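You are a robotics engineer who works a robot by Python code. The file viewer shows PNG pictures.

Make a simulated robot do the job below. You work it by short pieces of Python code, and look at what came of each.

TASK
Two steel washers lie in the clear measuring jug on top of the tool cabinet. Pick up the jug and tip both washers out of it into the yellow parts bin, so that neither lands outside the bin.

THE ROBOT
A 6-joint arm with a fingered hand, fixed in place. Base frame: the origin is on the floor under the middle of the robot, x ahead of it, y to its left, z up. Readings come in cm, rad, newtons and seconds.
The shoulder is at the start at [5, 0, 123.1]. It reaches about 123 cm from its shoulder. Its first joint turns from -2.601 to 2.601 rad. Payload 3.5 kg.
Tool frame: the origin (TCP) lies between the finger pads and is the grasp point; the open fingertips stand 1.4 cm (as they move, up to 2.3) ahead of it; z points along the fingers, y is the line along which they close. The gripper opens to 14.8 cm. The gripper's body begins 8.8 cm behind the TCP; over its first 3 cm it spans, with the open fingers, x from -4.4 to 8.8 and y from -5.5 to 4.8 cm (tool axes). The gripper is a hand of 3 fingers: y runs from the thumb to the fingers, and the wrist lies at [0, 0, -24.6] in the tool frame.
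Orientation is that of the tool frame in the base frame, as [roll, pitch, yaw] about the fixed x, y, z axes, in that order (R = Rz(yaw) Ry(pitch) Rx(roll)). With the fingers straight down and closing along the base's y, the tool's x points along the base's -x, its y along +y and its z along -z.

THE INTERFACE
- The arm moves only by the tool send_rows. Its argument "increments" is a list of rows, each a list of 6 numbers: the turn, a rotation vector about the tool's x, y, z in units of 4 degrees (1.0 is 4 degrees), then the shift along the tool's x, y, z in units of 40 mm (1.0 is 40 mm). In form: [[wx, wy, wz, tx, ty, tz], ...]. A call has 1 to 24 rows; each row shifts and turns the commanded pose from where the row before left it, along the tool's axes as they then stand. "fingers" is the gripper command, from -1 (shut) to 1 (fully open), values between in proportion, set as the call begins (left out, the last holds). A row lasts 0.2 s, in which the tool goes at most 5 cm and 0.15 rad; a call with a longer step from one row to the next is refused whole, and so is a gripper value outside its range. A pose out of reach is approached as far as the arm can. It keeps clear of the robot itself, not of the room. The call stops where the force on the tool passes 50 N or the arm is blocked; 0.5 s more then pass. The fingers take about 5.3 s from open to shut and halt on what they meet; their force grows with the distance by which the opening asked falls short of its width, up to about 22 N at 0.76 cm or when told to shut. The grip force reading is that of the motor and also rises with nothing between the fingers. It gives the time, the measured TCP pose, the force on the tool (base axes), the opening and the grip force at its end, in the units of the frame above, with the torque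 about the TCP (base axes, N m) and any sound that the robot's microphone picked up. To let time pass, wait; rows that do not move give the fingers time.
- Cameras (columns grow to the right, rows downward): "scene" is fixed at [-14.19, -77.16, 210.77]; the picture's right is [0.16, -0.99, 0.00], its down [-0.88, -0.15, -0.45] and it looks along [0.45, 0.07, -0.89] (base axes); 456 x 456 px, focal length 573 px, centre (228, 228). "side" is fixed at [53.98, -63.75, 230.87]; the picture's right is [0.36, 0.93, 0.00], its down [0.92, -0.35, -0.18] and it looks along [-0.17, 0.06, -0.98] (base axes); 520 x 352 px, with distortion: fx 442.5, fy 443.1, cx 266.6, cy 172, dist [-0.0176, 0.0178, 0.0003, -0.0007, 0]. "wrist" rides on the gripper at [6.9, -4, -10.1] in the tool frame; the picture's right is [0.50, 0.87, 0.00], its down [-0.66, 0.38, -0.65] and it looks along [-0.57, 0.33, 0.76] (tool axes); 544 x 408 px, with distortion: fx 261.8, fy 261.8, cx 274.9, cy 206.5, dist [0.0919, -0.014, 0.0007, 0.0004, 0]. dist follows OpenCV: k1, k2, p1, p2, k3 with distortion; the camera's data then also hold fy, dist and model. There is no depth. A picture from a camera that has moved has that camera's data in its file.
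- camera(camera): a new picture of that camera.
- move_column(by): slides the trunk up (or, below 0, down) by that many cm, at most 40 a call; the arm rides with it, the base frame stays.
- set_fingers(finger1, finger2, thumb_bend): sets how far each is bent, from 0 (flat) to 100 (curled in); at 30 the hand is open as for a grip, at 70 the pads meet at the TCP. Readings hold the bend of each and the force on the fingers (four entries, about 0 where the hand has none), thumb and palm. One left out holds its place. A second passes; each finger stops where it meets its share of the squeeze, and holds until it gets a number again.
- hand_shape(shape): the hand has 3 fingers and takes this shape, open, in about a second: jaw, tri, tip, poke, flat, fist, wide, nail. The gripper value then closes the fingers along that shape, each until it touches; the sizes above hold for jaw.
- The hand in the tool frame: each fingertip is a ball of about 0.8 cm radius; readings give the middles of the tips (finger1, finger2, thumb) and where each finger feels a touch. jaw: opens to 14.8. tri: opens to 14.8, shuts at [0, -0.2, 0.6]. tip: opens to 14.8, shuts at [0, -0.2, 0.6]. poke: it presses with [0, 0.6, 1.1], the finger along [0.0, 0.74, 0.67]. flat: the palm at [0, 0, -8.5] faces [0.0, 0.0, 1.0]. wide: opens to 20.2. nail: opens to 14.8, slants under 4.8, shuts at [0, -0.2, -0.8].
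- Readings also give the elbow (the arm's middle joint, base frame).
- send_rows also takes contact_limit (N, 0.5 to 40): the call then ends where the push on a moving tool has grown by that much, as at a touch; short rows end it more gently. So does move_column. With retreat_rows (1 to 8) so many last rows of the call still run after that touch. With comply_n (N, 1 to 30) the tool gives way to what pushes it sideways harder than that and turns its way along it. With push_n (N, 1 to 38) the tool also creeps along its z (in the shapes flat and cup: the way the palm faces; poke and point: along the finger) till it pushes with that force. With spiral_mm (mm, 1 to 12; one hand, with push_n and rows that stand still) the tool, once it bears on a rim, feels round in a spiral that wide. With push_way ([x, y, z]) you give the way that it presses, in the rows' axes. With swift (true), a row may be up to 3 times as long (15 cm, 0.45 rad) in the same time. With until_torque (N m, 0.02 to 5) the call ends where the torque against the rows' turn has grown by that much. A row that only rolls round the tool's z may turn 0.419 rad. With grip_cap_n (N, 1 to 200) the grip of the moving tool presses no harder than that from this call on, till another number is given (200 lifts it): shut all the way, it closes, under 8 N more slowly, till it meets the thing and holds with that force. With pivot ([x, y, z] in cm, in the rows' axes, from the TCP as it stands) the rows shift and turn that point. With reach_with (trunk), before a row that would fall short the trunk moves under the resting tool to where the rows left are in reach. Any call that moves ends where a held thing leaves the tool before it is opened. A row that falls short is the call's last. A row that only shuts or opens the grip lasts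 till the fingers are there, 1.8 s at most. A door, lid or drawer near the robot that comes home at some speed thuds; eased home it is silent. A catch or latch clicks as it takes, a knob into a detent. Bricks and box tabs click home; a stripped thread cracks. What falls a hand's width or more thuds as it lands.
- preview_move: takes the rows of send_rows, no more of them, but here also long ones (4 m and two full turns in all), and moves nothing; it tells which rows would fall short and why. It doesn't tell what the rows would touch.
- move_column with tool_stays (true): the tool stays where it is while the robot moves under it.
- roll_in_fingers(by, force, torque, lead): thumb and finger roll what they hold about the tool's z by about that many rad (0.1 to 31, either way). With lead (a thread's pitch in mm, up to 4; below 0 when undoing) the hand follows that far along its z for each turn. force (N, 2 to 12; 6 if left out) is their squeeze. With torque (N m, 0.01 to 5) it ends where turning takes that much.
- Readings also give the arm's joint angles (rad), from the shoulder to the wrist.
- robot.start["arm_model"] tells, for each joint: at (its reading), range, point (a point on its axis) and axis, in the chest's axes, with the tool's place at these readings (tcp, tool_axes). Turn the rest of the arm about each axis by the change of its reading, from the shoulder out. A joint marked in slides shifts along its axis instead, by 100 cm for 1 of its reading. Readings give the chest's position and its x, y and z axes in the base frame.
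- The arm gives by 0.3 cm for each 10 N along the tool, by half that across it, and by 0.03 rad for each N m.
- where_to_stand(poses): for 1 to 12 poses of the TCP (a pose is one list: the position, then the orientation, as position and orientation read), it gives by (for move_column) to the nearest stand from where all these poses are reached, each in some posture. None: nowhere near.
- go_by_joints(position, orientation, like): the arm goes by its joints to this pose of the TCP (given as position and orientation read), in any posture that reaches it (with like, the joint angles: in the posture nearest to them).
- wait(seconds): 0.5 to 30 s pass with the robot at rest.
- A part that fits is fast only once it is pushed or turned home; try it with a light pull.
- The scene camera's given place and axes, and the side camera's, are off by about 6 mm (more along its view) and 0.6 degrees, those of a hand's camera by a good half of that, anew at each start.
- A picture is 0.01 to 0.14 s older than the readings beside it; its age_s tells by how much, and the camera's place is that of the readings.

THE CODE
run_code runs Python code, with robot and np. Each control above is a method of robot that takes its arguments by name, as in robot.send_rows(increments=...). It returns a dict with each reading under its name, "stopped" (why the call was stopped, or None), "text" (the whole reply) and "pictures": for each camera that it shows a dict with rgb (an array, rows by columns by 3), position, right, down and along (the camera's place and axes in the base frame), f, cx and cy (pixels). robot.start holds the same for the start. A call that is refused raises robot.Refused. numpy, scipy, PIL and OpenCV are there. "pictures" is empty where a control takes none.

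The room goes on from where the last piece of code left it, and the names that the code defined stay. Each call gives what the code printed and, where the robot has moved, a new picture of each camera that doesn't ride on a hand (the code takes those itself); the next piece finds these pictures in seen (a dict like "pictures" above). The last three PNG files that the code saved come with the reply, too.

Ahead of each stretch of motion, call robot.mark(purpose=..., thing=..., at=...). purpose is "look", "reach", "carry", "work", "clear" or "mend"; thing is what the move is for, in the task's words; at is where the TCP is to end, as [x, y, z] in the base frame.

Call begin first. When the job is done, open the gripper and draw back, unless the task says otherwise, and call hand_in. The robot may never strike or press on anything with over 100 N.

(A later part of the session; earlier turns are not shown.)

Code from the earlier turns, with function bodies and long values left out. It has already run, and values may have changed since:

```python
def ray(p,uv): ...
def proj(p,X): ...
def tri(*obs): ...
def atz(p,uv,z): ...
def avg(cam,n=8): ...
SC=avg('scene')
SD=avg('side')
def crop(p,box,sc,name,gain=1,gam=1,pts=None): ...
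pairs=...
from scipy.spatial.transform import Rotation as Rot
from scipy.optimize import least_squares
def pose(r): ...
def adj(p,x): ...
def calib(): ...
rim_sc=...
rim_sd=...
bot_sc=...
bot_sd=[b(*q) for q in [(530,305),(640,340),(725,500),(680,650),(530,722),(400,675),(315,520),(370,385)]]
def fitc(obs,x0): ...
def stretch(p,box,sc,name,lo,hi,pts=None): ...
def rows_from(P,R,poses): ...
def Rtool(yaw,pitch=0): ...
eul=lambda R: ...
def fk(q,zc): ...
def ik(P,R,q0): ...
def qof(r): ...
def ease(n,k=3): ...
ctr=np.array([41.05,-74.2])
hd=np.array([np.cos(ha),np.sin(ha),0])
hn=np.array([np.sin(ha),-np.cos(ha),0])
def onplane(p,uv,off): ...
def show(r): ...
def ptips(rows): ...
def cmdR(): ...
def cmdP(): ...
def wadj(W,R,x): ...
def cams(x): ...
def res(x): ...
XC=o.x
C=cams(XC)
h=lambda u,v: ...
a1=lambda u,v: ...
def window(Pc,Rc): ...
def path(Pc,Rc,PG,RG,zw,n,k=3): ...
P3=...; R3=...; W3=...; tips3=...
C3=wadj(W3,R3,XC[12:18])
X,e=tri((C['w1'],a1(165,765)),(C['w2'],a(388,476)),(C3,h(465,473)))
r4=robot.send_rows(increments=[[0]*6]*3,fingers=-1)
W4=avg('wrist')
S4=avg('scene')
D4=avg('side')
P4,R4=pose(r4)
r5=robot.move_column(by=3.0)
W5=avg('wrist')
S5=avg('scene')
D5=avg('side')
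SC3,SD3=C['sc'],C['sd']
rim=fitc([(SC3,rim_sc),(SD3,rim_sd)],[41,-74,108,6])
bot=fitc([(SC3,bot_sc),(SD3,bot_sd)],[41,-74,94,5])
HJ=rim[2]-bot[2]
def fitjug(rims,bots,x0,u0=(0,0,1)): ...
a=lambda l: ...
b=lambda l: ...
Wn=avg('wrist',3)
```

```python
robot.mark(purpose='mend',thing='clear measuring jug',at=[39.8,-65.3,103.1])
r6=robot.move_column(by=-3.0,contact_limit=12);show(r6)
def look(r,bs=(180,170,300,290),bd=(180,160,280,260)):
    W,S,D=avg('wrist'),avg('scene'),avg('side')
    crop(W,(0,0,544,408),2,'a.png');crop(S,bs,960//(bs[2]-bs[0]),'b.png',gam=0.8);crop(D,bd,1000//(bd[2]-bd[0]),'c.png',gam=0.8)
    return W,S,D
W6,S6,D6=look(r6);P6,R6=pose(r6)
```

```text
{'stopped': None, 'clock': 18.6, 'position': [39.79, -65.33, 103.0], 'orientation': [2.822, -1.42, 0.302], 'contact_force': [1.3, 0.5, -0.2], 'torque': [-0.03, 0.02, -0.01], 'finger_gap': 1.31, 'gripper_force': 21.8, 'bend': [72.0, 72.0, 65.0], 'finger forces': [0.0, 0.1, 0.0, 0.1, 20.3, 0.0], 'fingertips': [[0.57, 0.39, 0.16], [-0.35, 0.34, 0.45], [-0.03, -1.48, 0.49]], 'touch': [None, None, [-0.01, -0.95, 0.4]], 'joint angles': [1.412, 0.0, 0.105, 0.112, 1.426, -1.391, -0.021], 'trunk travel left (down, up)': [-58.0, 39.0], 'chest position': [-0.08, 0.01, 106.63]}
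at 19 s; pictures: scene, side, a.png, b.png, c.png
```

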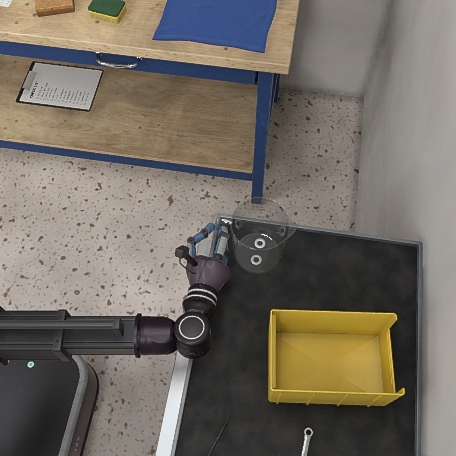

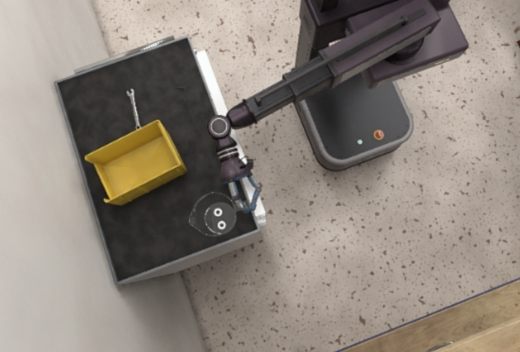

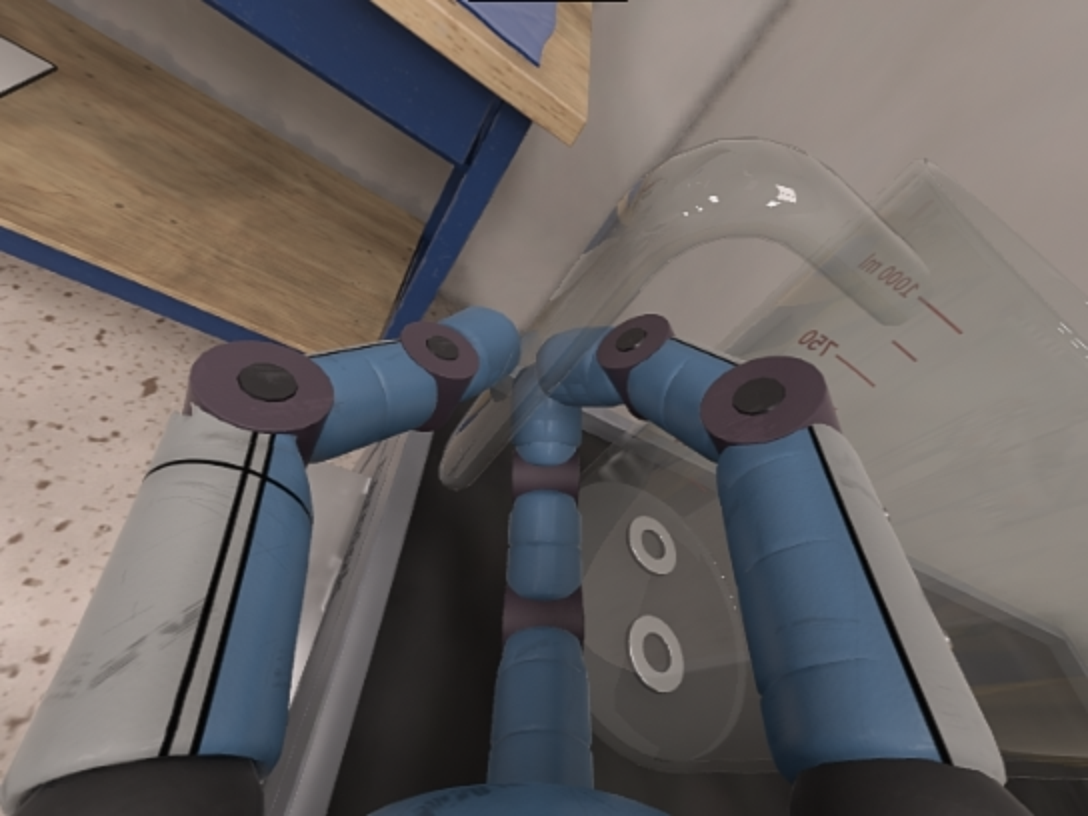

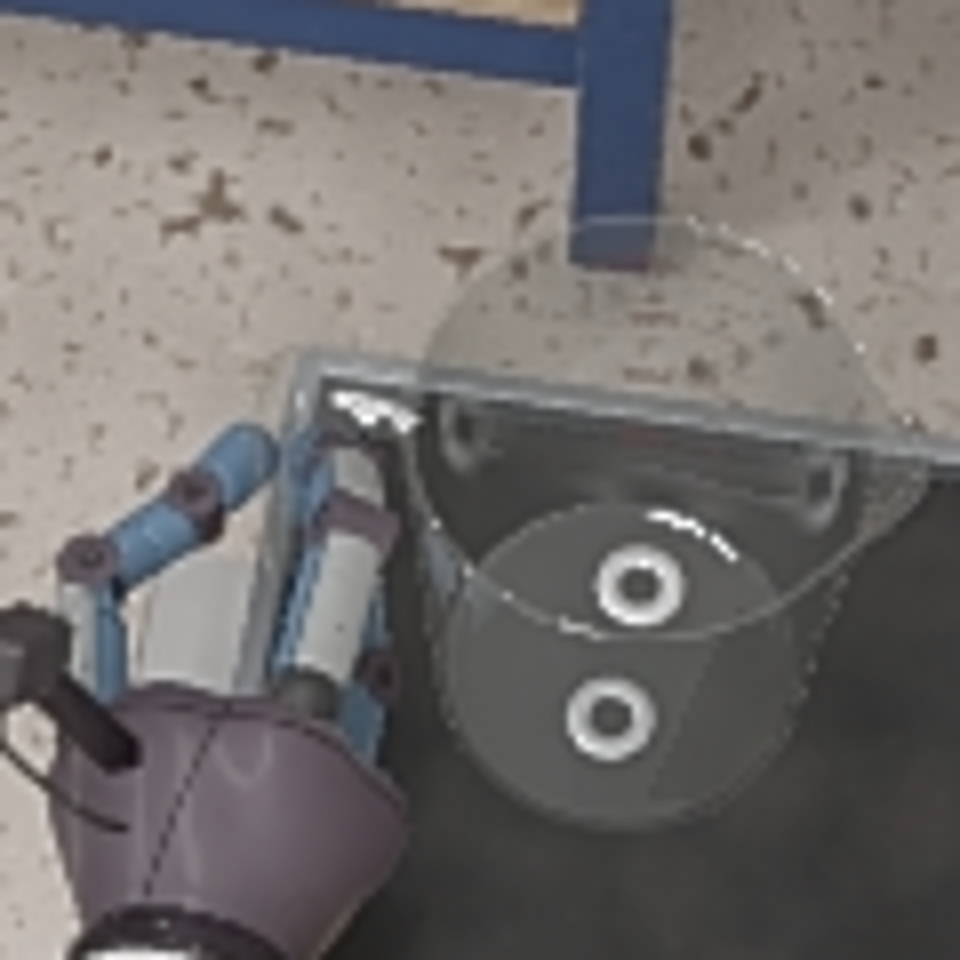

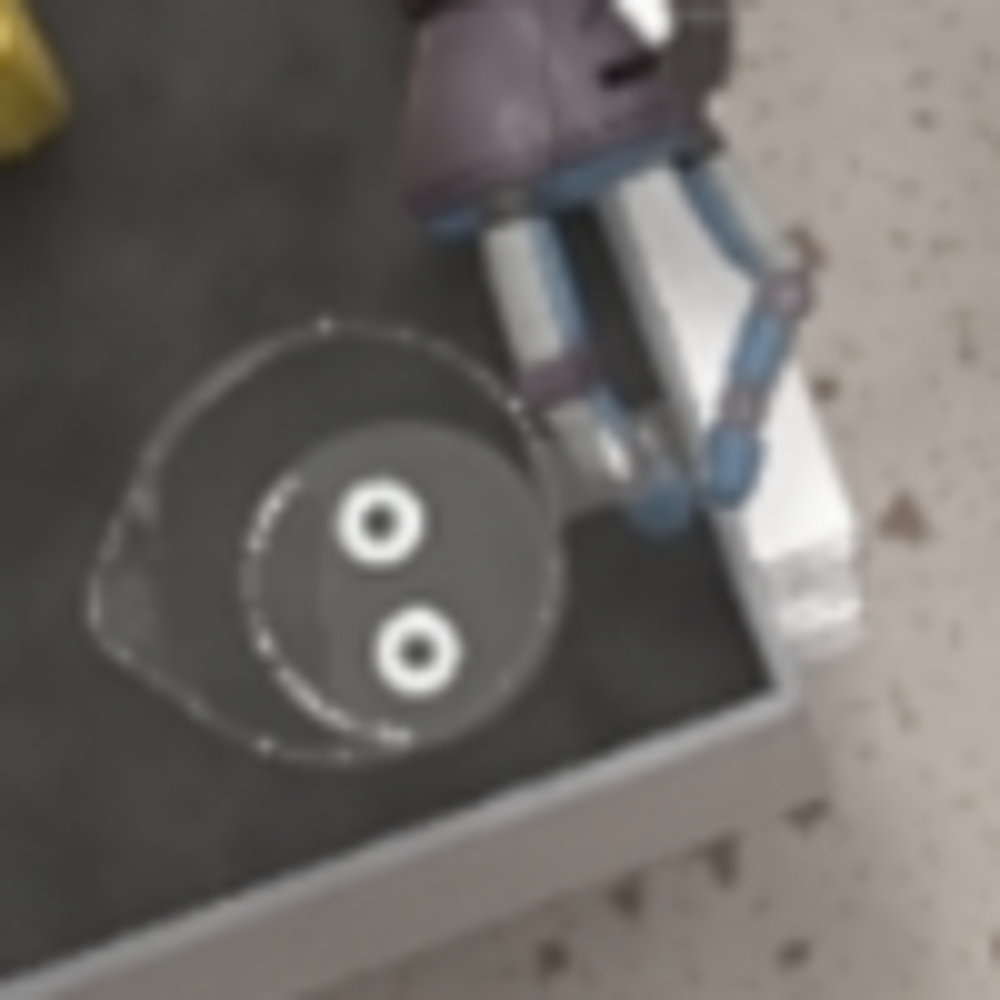

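```python
cb,u=fitjug([(SC3,a([(600,217),(700,222),(790,265),(740,622),(650,638),(575,627),(470,572),(430,520),(410,440),(440,320)])),(SD3,b([(328,324),(410,335),(515,405),(550,480),(345,757),(265,745),(200,712),(180,415),(250,352)]))],
 [(SC3,a([(620,498),(730,550),(795,680),(740,785),(620,825),(500,780),(447,670),(490,555)])),(SD3,b([(410,420),(290,475),(245,580),(290,690),(400,742),(545,620),(510,460)]))],[41,-73,97])
def wash(p,uvs):
    out=[]
    for u0,v0 in uvs:
        g=np.asarray(p['rgb']).mean(2);yy,xx=np.mgrid[:g.shape[0],:g.shape[1]]+0.5
        m=(np.hypot(xx-u0,yy-v0)<7)*np.clip(g-110,0,None);out.append(((xx*m).sum()/m.sum(),(yy*m).sum()/m.sum()))
    return out
for nm,cam,im0,im,uv0,uv in[('sc',SC3,SC,S6,[pairs['w1'][0],pairs['w2'][0]],a([(640,586),(610,718)])),('sd',SD3,SD,D6,[pairs['w1'][1],pairs['w2'][1]],b([(417,651),(380,521)]))]:
    A=np.array([atz(cam,q,96.53) for q in wash(im0,uv0)]);B=np.array([atz(cam,q,96.53) for q in wash(im,uv)])
    ang=lambda A:np.degrees(np.arctan2(*(A[0]-A[1])[1::-1]))
    print(nm,(B.mean(0)-A.mean(0)).round(2),ang(B)-ang(A))
print('spout',atz(SD3,b([(90,615)])[0],110.3))
C6=wadj(W6,R6,XC[12:18]);E=atz(C6,h(455,490),99.1);print('end',E,(E-P6)@R6)
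C4=wadj(W4,R4,XC[12:18]);E=atz(C4,h(463,479),99.1);print('end4',E,(E-P4)@R4)
E=atz(C3,h(465,473),99.1);print('end3',E,(E-P3)@R3)
crop(W6,(190,50,480,280),4,'a.png',gain=1.25)
crop(W3,(190,50,480,280),4,'b.png',gain=1.25)
```

```text
bottom [ 39.03 -74.14  96.28] axis [ 0.001 -0.004  1.   ] tilt 0.2 rms 0.09 lowest 96.26
sc [-1.94  0.03  0.  ] -9.956699395079937
sd [-1.97  0.03  0.  ] -9.467465814842717
spout [ 38.5  -81.32 110.3 ]
end [ 38.89 -65.17  99.1 ] [-3.97767694 -0.33110811 -0.33771825]
end4 [ 39.28 -65.27  99.1 ] [-4.05221291 -0.21860588  0.0893422 ]
end3 [ 39.49 -65.3   99.1 ] [-4.03078786 -0.19350848  0.31781073]
at 19 s; pictures: a.png, b.png
```

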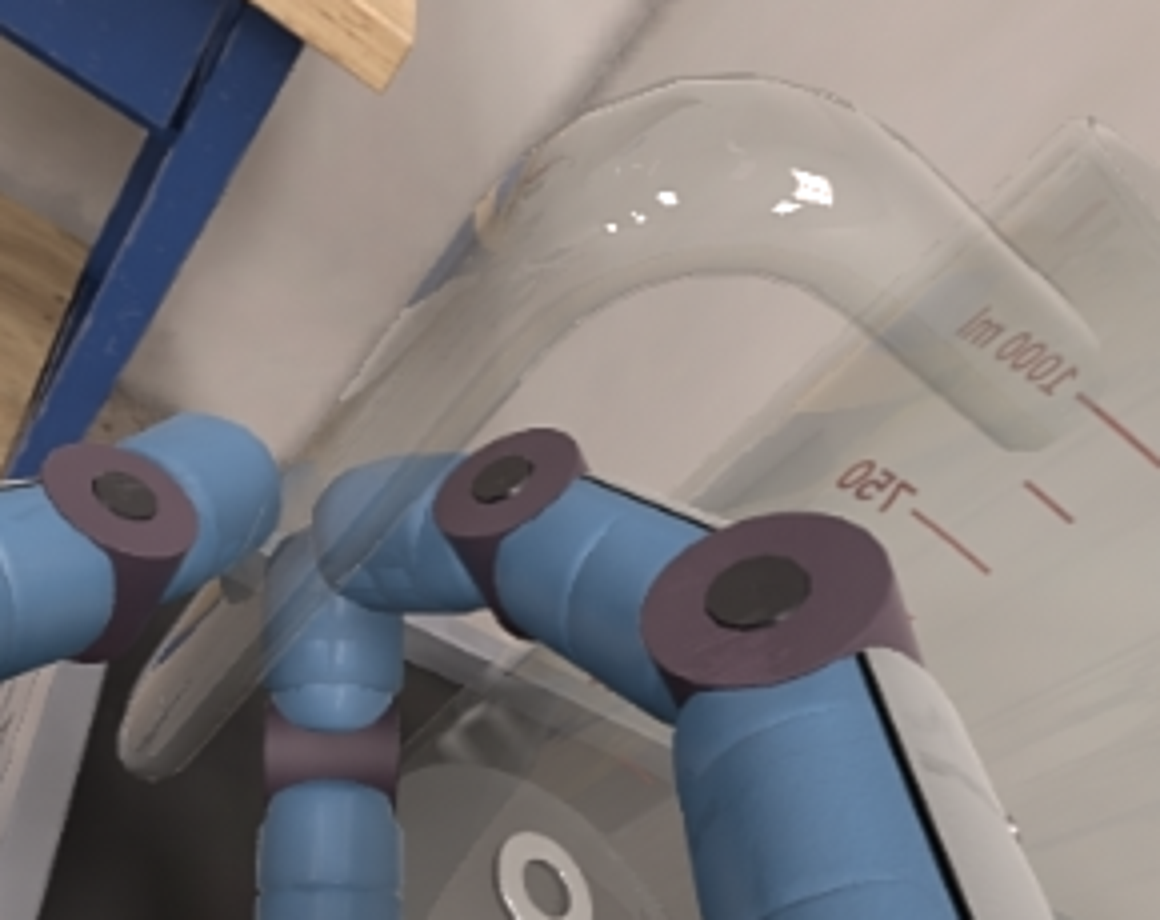

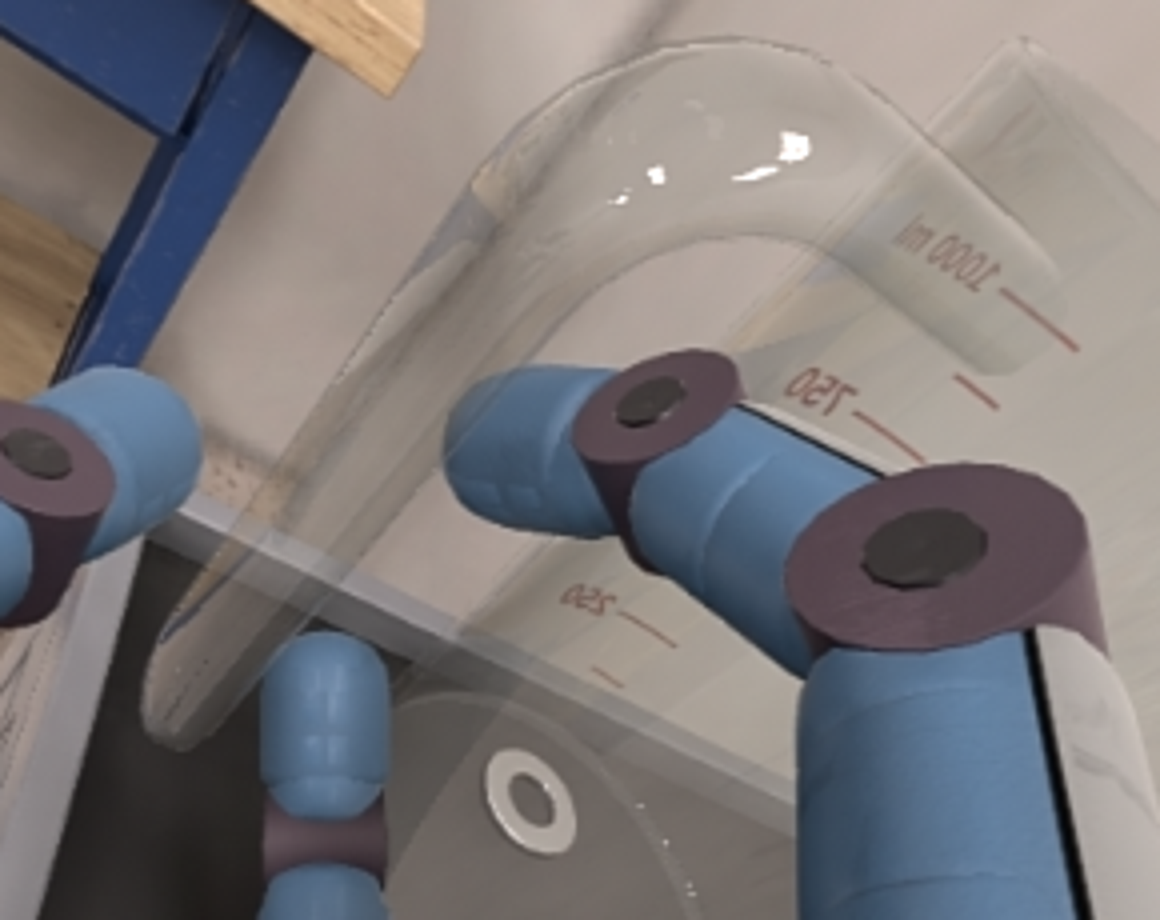

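```python
ctr0=ctr.copy();ha0=94.8
ctr=np.array([39.1,-74.17]);ha=np.radians(85.1);hd=np.array([np.cos(ha),np.sin(ha),0]);hn=np.array([np.sin(ha),-np.cos(ha),0])
Rc=cmdR();Pc=cmdP();z,lo,hi=window(Pc,Rc);print(Pc,P6,z,lo,hi)
zw=(lo+hi)/2
RG=Rtool(-6,7)@Rot.from_rotvec([0,0,np.radians(-2.5)]).as_matrix()
PG=np.r_[ctr,0]+9.42*hd-0.5*hn
poses=path(Pc,Rc,PG,RG,zw,4,2);rows=[[0.]*6]*2+rows_from(Pc,Rc,poses);print(poses[-1][0])
pv=robot.preview_move(increments=rows);print(pv['text'])
if 'would fall short' not in pv:
    robot.mark(purpose='mend',thing='clear measuring jug',at=[float(v) for v in poses[-1][0].round(1)])
    r7=robot.send_rows(increments=rows,fingers=-0.53);show(r7)
    W7,S7,D7=look(r7);P7,R7=pose(r7)
```

```text
[ 39.75       -65.34166667 103.05833333] [ 39.79 -65.33 103.  ] 106.50715504894227 106.05715504894226 106.80715504894226
[ 39.40645477 -64.74171885 103.43782528]
every row is in reach
fingertips at the last pose, as now bent (base frame): [[39.6, -65.1, 104.0], [39.7, -65.1, 103.0], [40.0, -63.3, 103.3]]
{'stopped': None, 'clock': 21.0, 'position': [39.4, -64.72, 103.49], 'orientation': [2.819, -1.437, 0.228], 'contact_force': [-0.1, 0.2, 0.1], 'torque': [0.0, -0.01, -0.01], 'finger_gap': 3.41, 'gripper_force': 0.0, 'bend': [61.0, 61.0, 61.0], 'finger forces': [0.1, 0.0, 0.1, 0.0, 0.0, 0.0], 'fingertips': [[2.23, 1.28, 0.62], [-2.12, 1.21, 0.55], [-0.01, -2.51, 0.65]], 'joint angles': [1.408, 0.0, 0.093, 0.099, 1.44, -1.309, -0.009], "joints allow a turn about the tool's z of": [2.967, -2.967], 'trunk travel left (down, up)': [-58.0, 39.0], 'chest position': [-0.08, 0.0, 106.63]}
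at 21 s; pictures: scene, side, a.png, b.png, c.png
```

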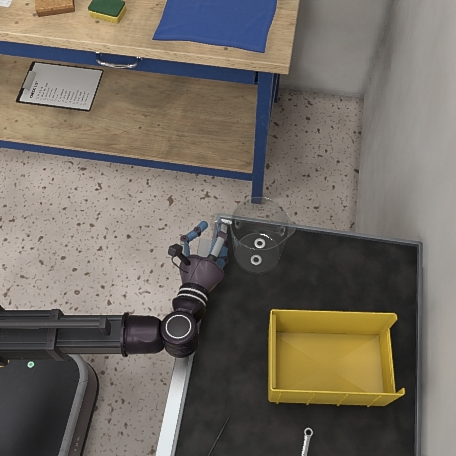

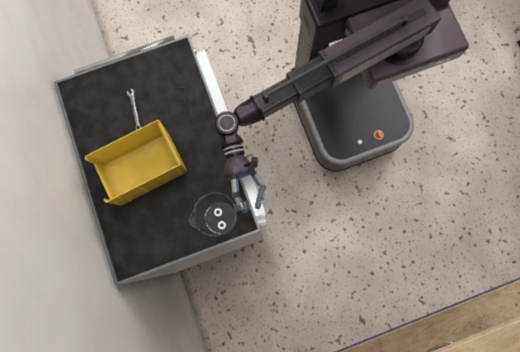

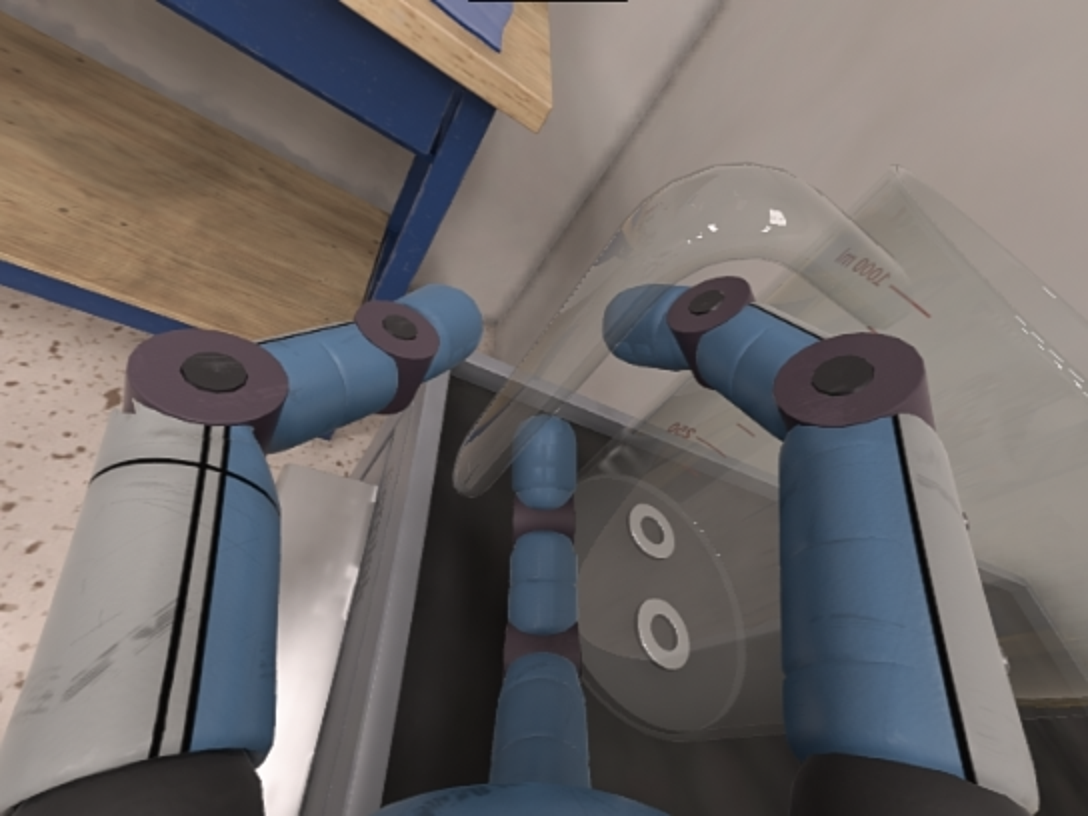

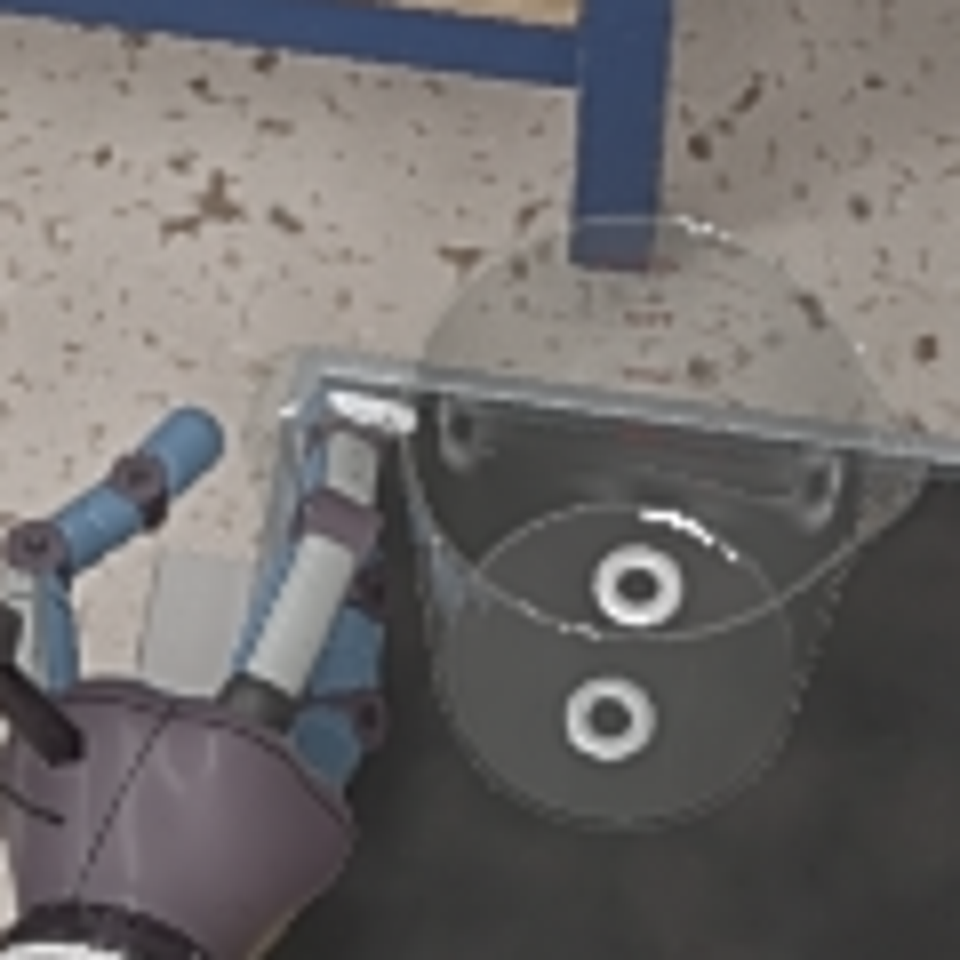

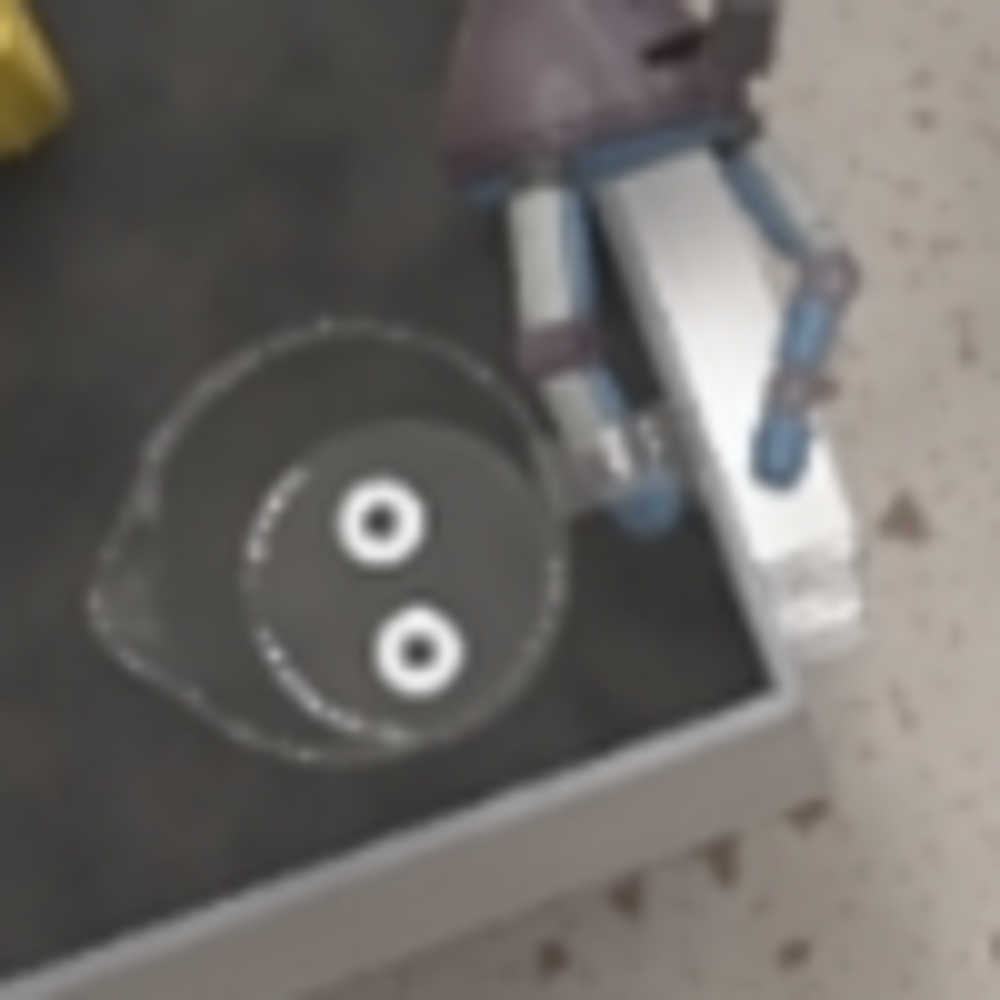

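```python
r8=robot.set_fingers(thumb_bend=80);show(r8)
W8,S8,D8=look(r8);P8,R8=pose(r8)
```

```text
{'stopped': None, 'clock': 22.3, 'position': [39.39, -64.69, 103.47], 'orientation': [2.819, -1.438, 0.226], 'contact_force': [0.1, 0.9, -0.1], 'mean force': [0.08, 0.27, 0.0], 'torque': [0.01, 0.03, -0.01], 'finger_gap': 1.4, 'gripper_force': 11.3, 'bend': [59.0, 59.0, 72.0], 'finger forces': [4.5, 5.9, 0.1, 0.0, 11.4, 0.1], 'fingertips': [[2.25, 1.86, 0.63], [-2.24, 1.94, 0.59], [0.03, -0.02, 0.21]], 'touch': [[2.32, 1.39, 0.25], [-2.22, 1.39, 0.52], [-0.02, 0.52, 0.25]], 'joint angles': [1.408, 0.0, 0.091, 0.099, 1.44, -1.309, -0.009], 'trunk travel left (down, up)': [-58.0, 39.0], 'chest position': [-0.09, 0.01, 106.63]}
at 22 s; pictures: scene, side, a.png, b.png, c.png
```

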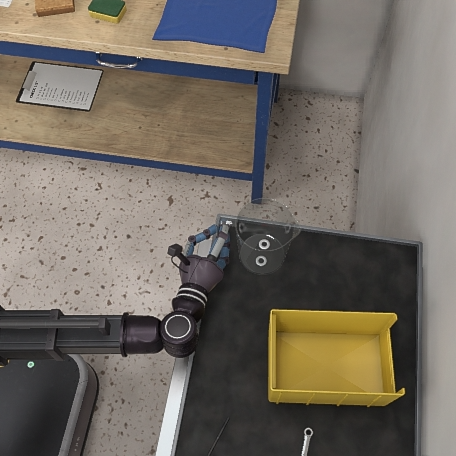

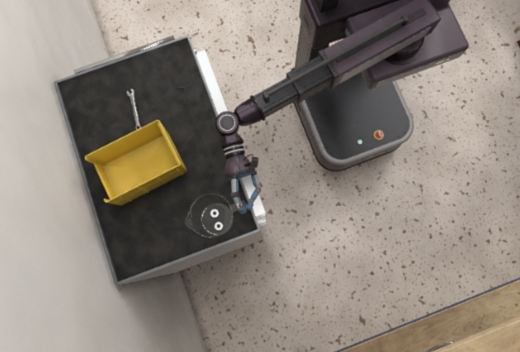

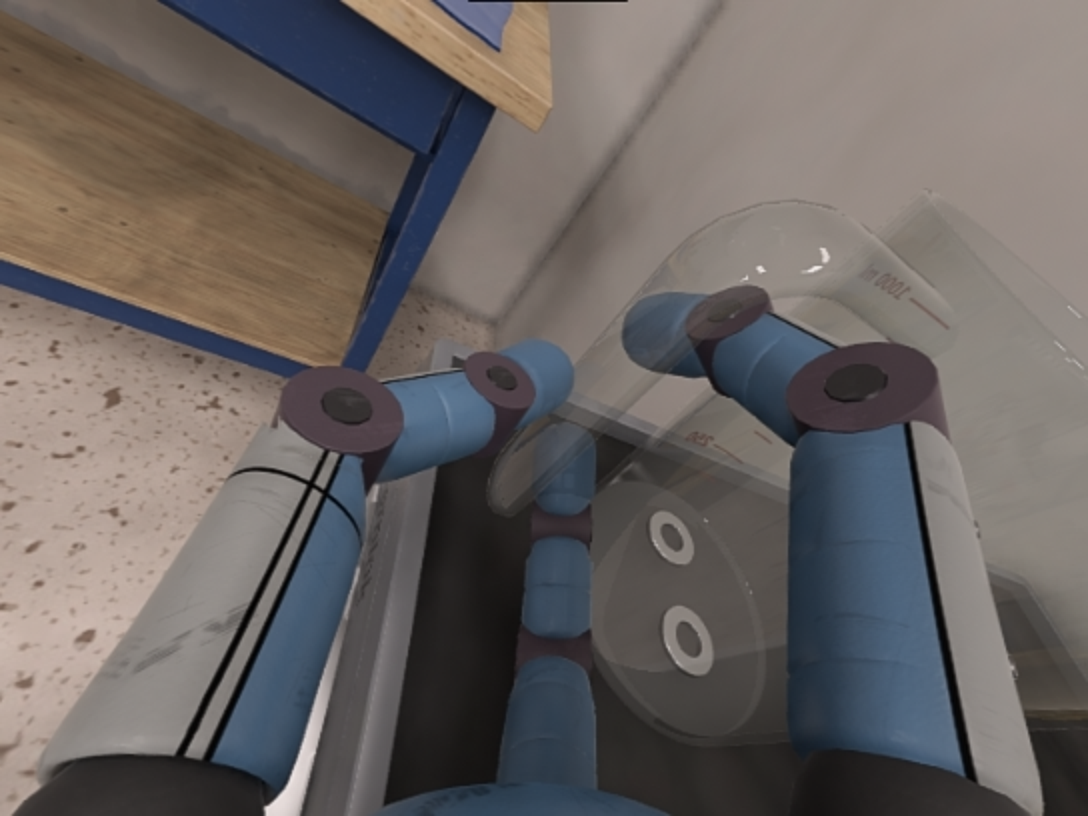

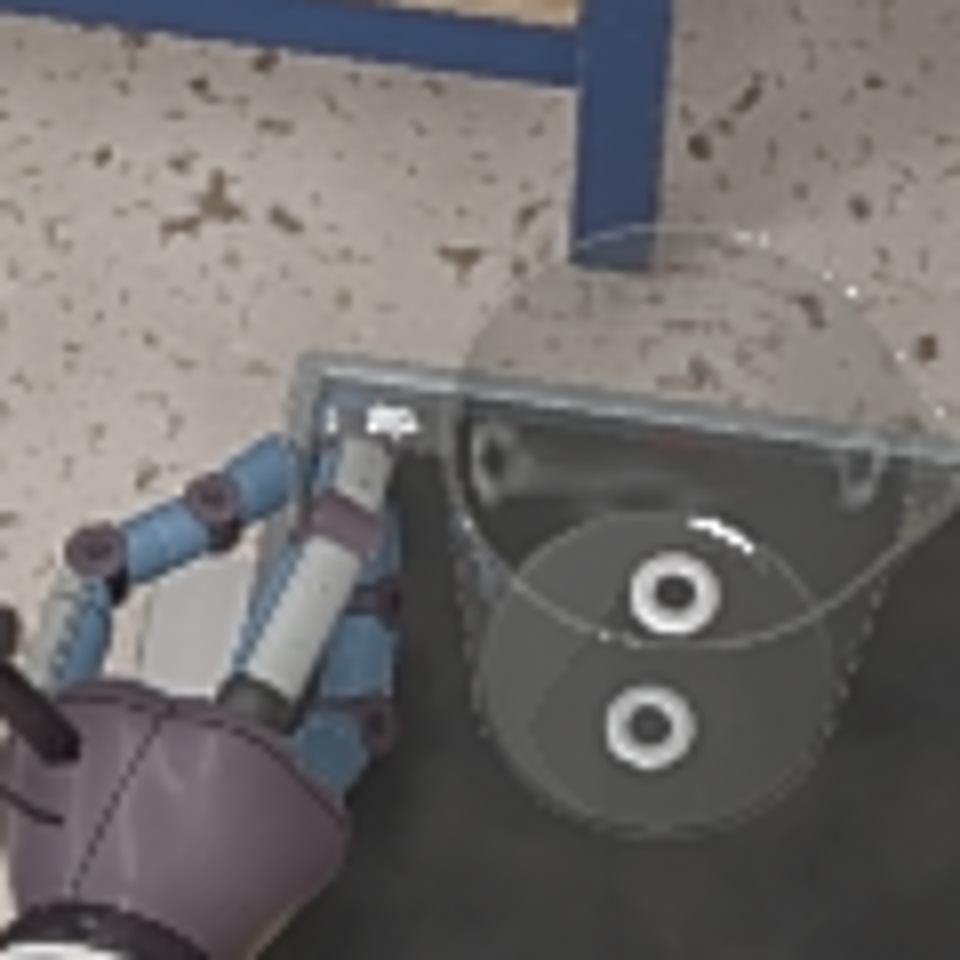

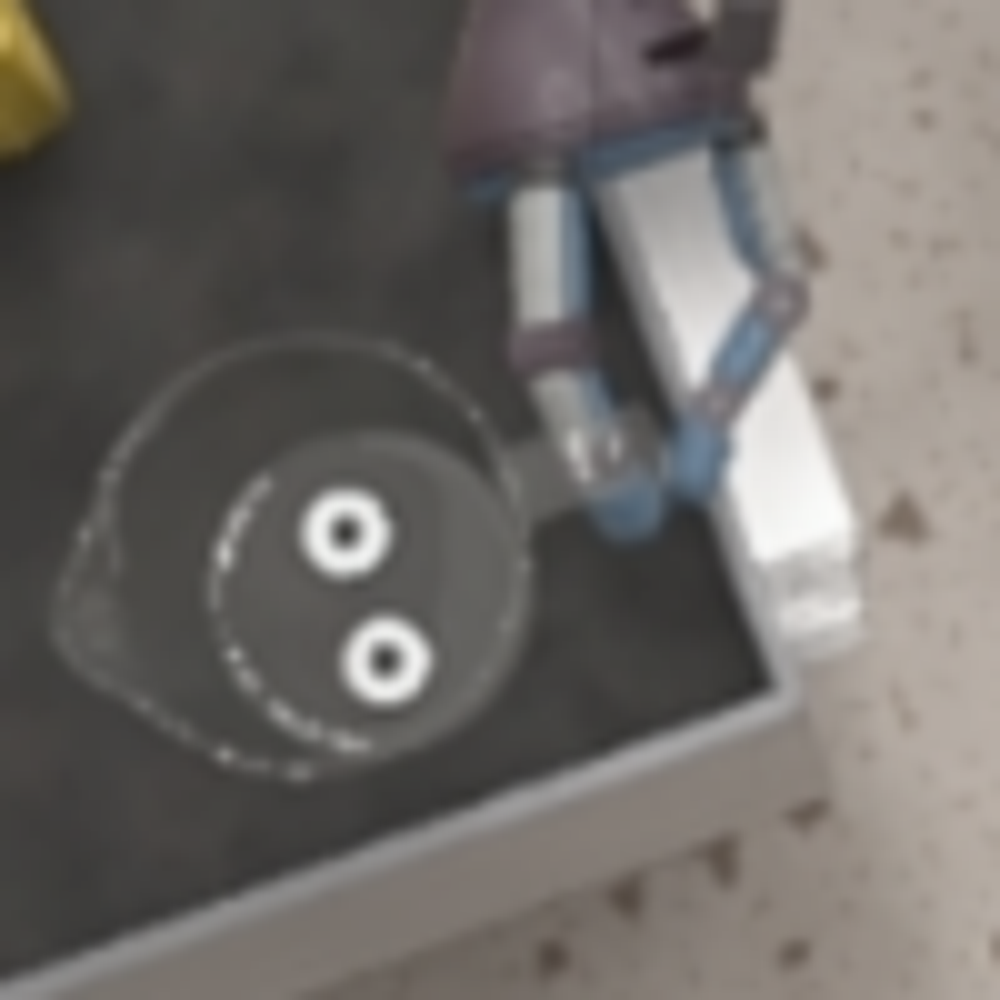

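```python
r9=robot.set_fingers(thumb_bend=85);show(r9)
P9,R9=pose(r9);W9=avg('wrist',3);S9=avg('scene',3);D9=avg('side',3)
ff=r9['finger forces']
if ff[4]>10 and ff[0]>3 and ff[1]>3:
    robot.mark(purpose='carry',thing='clear measuring jug',at=[16.0,-84.0,123.0])
    r10=robot.move_column(by=5.0);show(r10)
    W10,S10,D10=look(r10);P10,R10=pose(r10)
else: look(r9)
```

```text
{'stopped': None, 'clock': 23.4, 'position': [39.39, -64.72, 103.47], 'orientation': [2.823, -1.437, 0.222], 'contact_force': [-0.6, 1.0, 0.0], 'mean force': [-0.28, -0.14, -0.06], 'torque': [-0.02, 0.0, -0.01], 'finger_gap': 1.39, 'gripper_force': 11.1, 'bend': [59.0, 59.0, 77.0], 'finger forces': [4.7, 5.9, 0.0, 0.0, 11.6, 0.0], 'fingertips': [[2.25, 1.86, 0.63], [-2.09, 2.03, 0.56], [0.07, 0.01, 0.1]], 'touch': [[2.47, 1.38, -0.04], [-2.33, 1.53, 0.32], [0.05, 0.58, 0.05]], 'joint angles': [1.408, 0.0, 0.091, 0.099, 1.44, -1.309, -0.009], 'trunk travel left (down, up)': [-58.0, 39.0], 'chest position': [-0.09, 0.0, 106.63]}
{'stopped': None, 'clock': 24.7, 'position': [39.48, -64.79, 108.44], 'orientation': [2.841, -1.439, 0.2], 'contact_force': [0.1, -0.7, -2.8], 'torque': [0.12, -0.01, 0.01], 'finger_gap': 1.43, 'gripper_force': 13.2, 'bend': [59.0, 59.0, 75.0], 'finger forces': [8.2, 5.1, 0.1, 0.0, 13.9, 0.0], 'fingertips': [[2.19, 2.01, 0.56], [-2.24, 1.94, 0.58], [0.07, 0.01, 0.1]], 'touch': [[2.51, 1.64, 0.05], [-2.21, 1.48, 0.35], [-0.01, 0.63, 0.1]], 'joint angles': [1.408, 0.0, 0.093, 0.099, 1.442, -1.309, -0.005], 'trunk travel left (down, up)': [-63.0, 34.0], 'chest position': [-0.08, -0.03, 111.61]}
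at 25 s; pictures: scene, side, a.png, b.png, c.png
```

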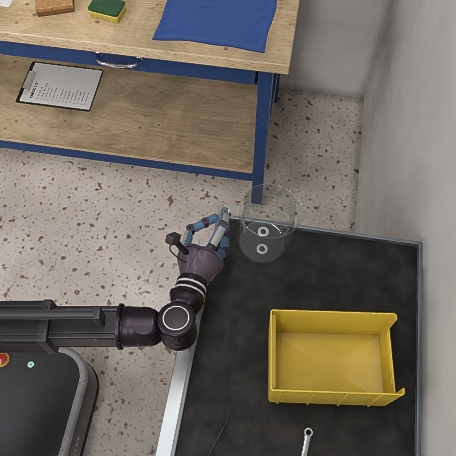

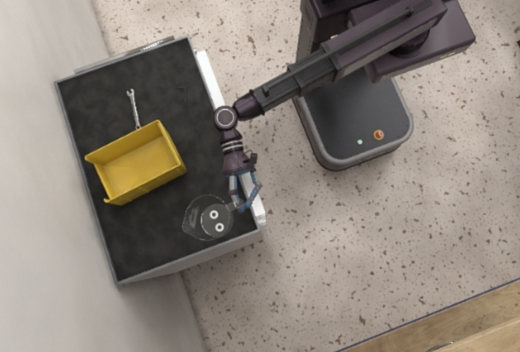

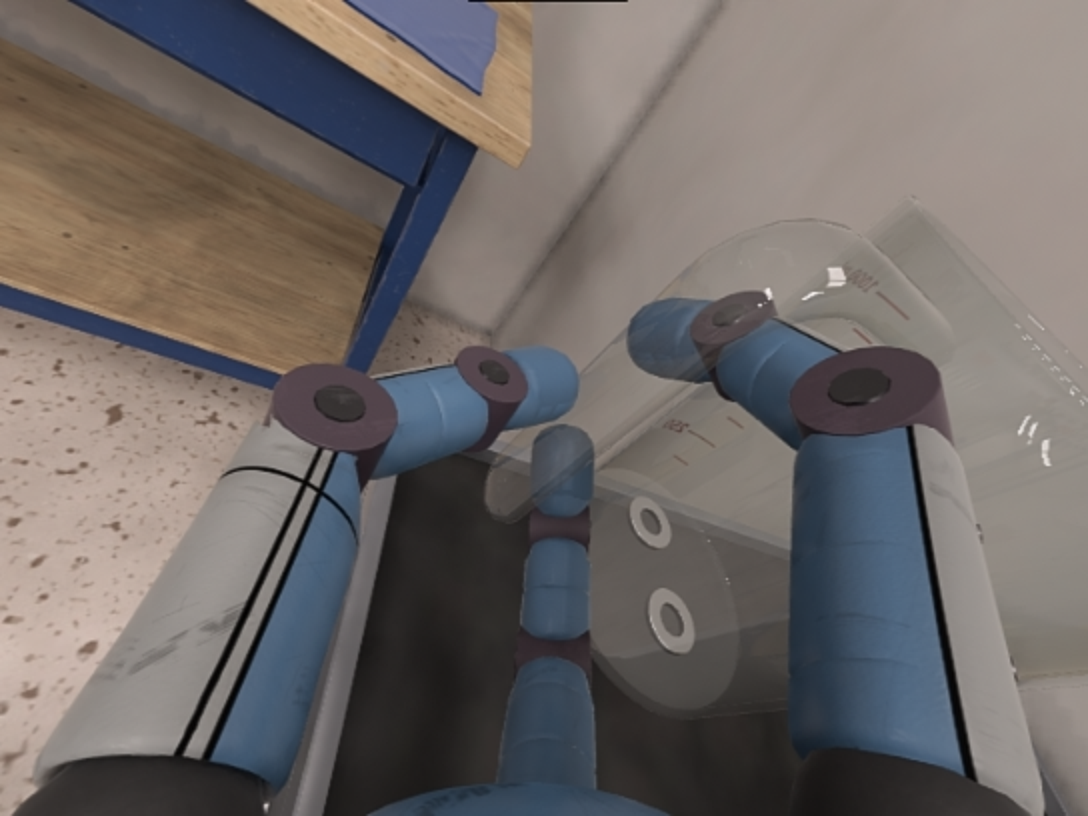

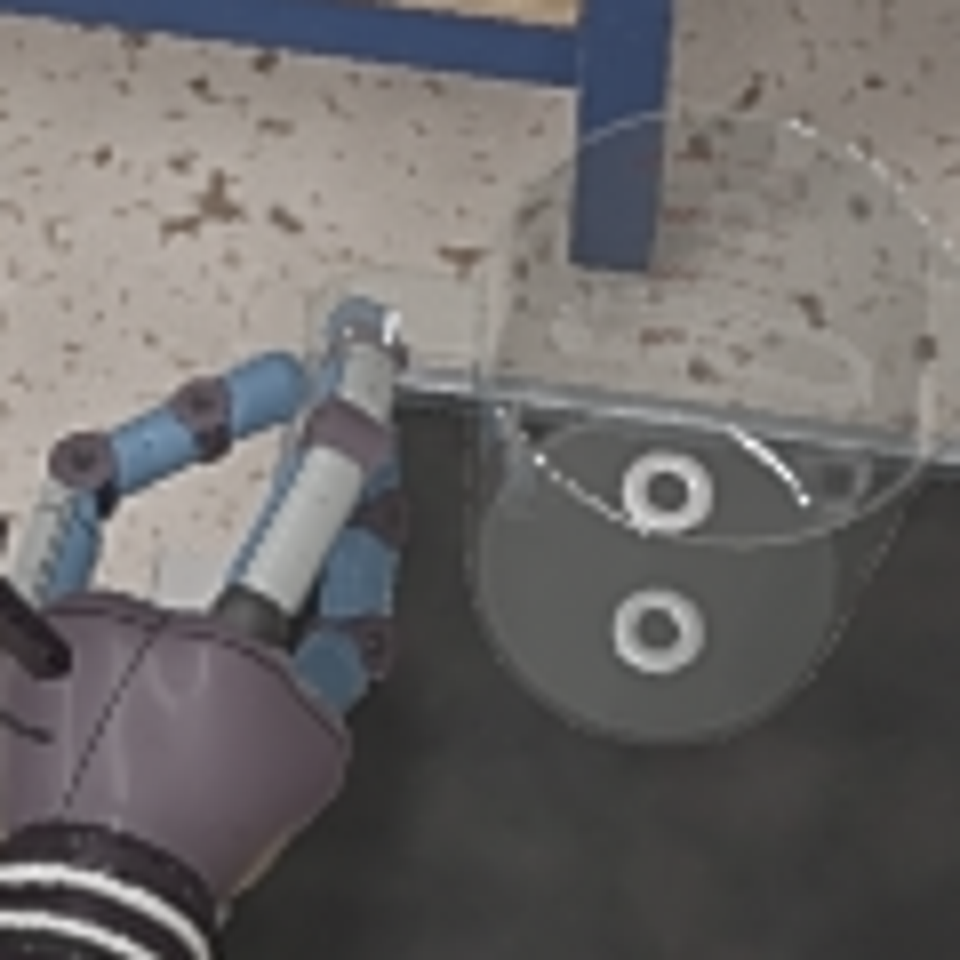

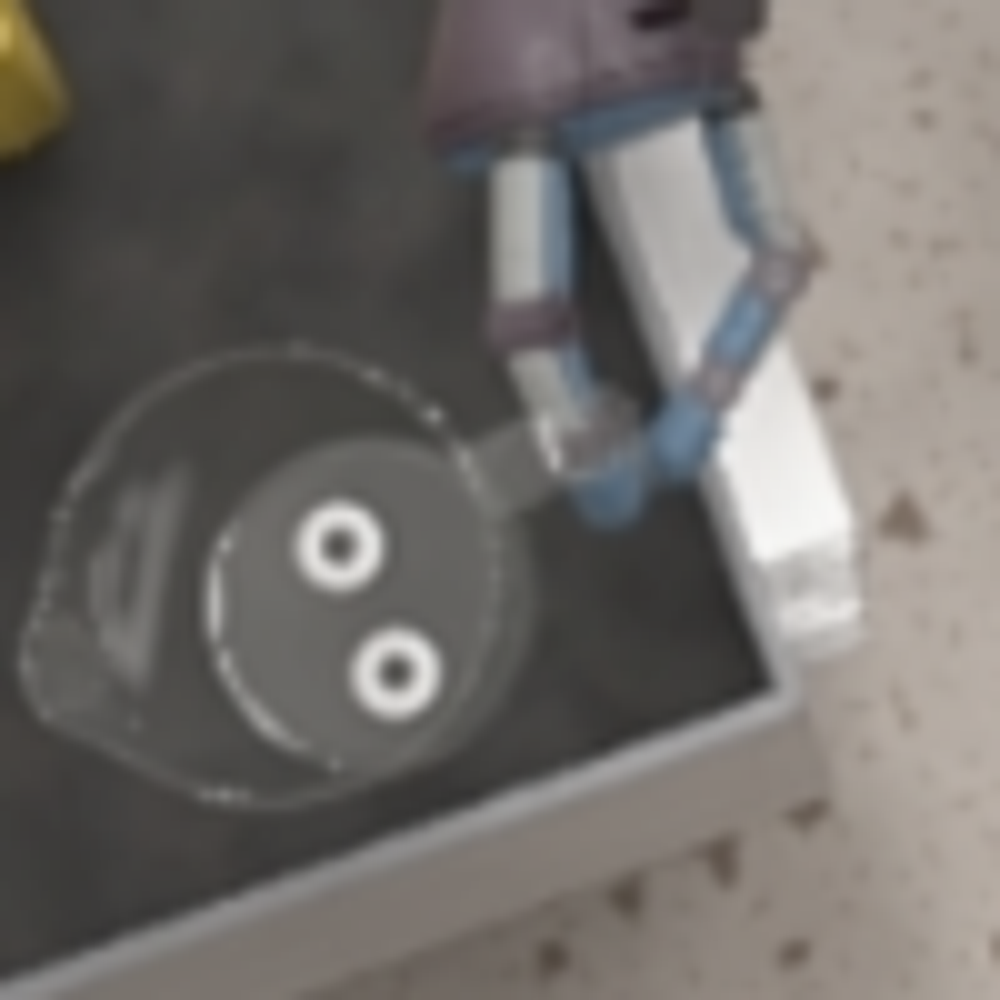

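```python
cb,u=fitjug([(SC3,a([(585,150),(660,117),(795,125),(890,185),(925,450),(840,525),(750,545),(640,527),(540,458),(502,412),(480,330)])),(SD3,b([(298,347),(375,375),(435,415),(470,465),(497,600),(380,770),(240,798),(205,795),(65,510),(130,415),(210,360)]))],
 [(SC3,a([(600,418),(735,430),(805,500),(835,590),(780,700),(660,742),(540,697),(480,570),(510,480)])),(SD3,b([(380,436),(270,480),(215,580),(225,670),(290,740),(535,600),(490,720)]))],[40,-75,100])
top=cb+HJ*u
def onpl(p,uv,c,n):
    o,v=ray(p,uv);return o+v*((c-o)@n)/(v@n)
sp=onpl(SD3,b([(28,690)])[0],top,u);hr=onpl(SD3,b([(478,485)])[0],top-1.0*u,u)
print('top',top,'spout',sp,'handle root',hr,np.degrees(np.arctan2(*(hr-sp)[1::-1])),np.degrees(np.arctan2(*(hr-top+u)[1::-1])))
for nm,cam,im0,im,uv0,uv in[('sc',SC3,SC,S10,[pairs['w1'][0],pairs['w2'][0]],a([(667,491),(659,631)])),('sd',SD3,SD,D10,[pairs['w1'][1],pairs['w2'][1]],b([(396,674),(339,545)]))]:
    A=np.array([atz(cam,q,96.53) for q in wash(im0,uv0)]);B=np.array([onpl(cam,q,cb+.26*u,u) for q in wash(im,uv)])
    print(nm,(B.mean(0)-A.mean(0)).round(2),94.8+ang(B)-ang(A))
def jugframe(u,hang):
    hh=np.array([np.cos(np.radians(hang)),np.sin(np.radians(hang)),0]);hh-=u*(hh@u);hh/=np.linalg.norm(hh);return np.stack([np.cross(hh,u),hh,u],1)
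J=jugframe(u,92)
th=np.arange(0,6.28,.2)
rimL=np.array([[5.95*np.cos(t),5.95*np.sin(t),HJ] for t in th]);botL=np.array([[4.9*np.cos(t),4.9*np.sin(t),-0.1] for t in th])
barL=np.array([[sx,9.1+0.05*(z-3),z] for sx in(-1.05,1.05) for z in np.arange(3,11,.5)]);lipL=np.array([[0,-7.2,HJ]])
C10=wadj(W10,R10,XC[12:18])
crop(W10,(200,80,544,380),3,'a.png',gain=1.2,pts=proj(C10,cb+np.vstack([rimL,botL,barL])@J.T))
print('touch in jug',((P10+np.array(r10['touch'])@R10.T-cb)@J).round(2))
print('tips in jug',((P10+np.array(r10['fingertips'])@R10.T-cb)@J).round(2))
crop(W10,(220,130,380,280),7,'b.png',gain=1.3)
crop(W9,(220,130,380,280),7,'c.png',gain=1.3)
```

```text
bottom [ 39.79 -74.84 100.5 ] axis [-0.003 -0.07   0.998] tilt 4.0 rms 0.09 lowest 100.17
top [ 39.75126639 -75.82074761 114.54765634] spout [ 40.2557839  -82.93114705 114.05129309] handle root [ 39.30198234 -70.04408419 113.94834216] 94.23287646627557 94.53148956126358
sc [-1.1  -0.64  4.23] 92.87024749782661
sd [-1.19 -0.7   4.22] 93.47893416666885
touch in jug [[ 0.25  9.19  9.86]
 [-0.07  8.87  5.15]
 [ 0.09  9.94  7.26]]
tips in jug [[ 0.66  8.72  9.53]
 [ 0.09  8.38  5.15]
 [ 0.19 10.56  7.27]]
at 25 s; pictures: a.png, b.png, c.png
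```

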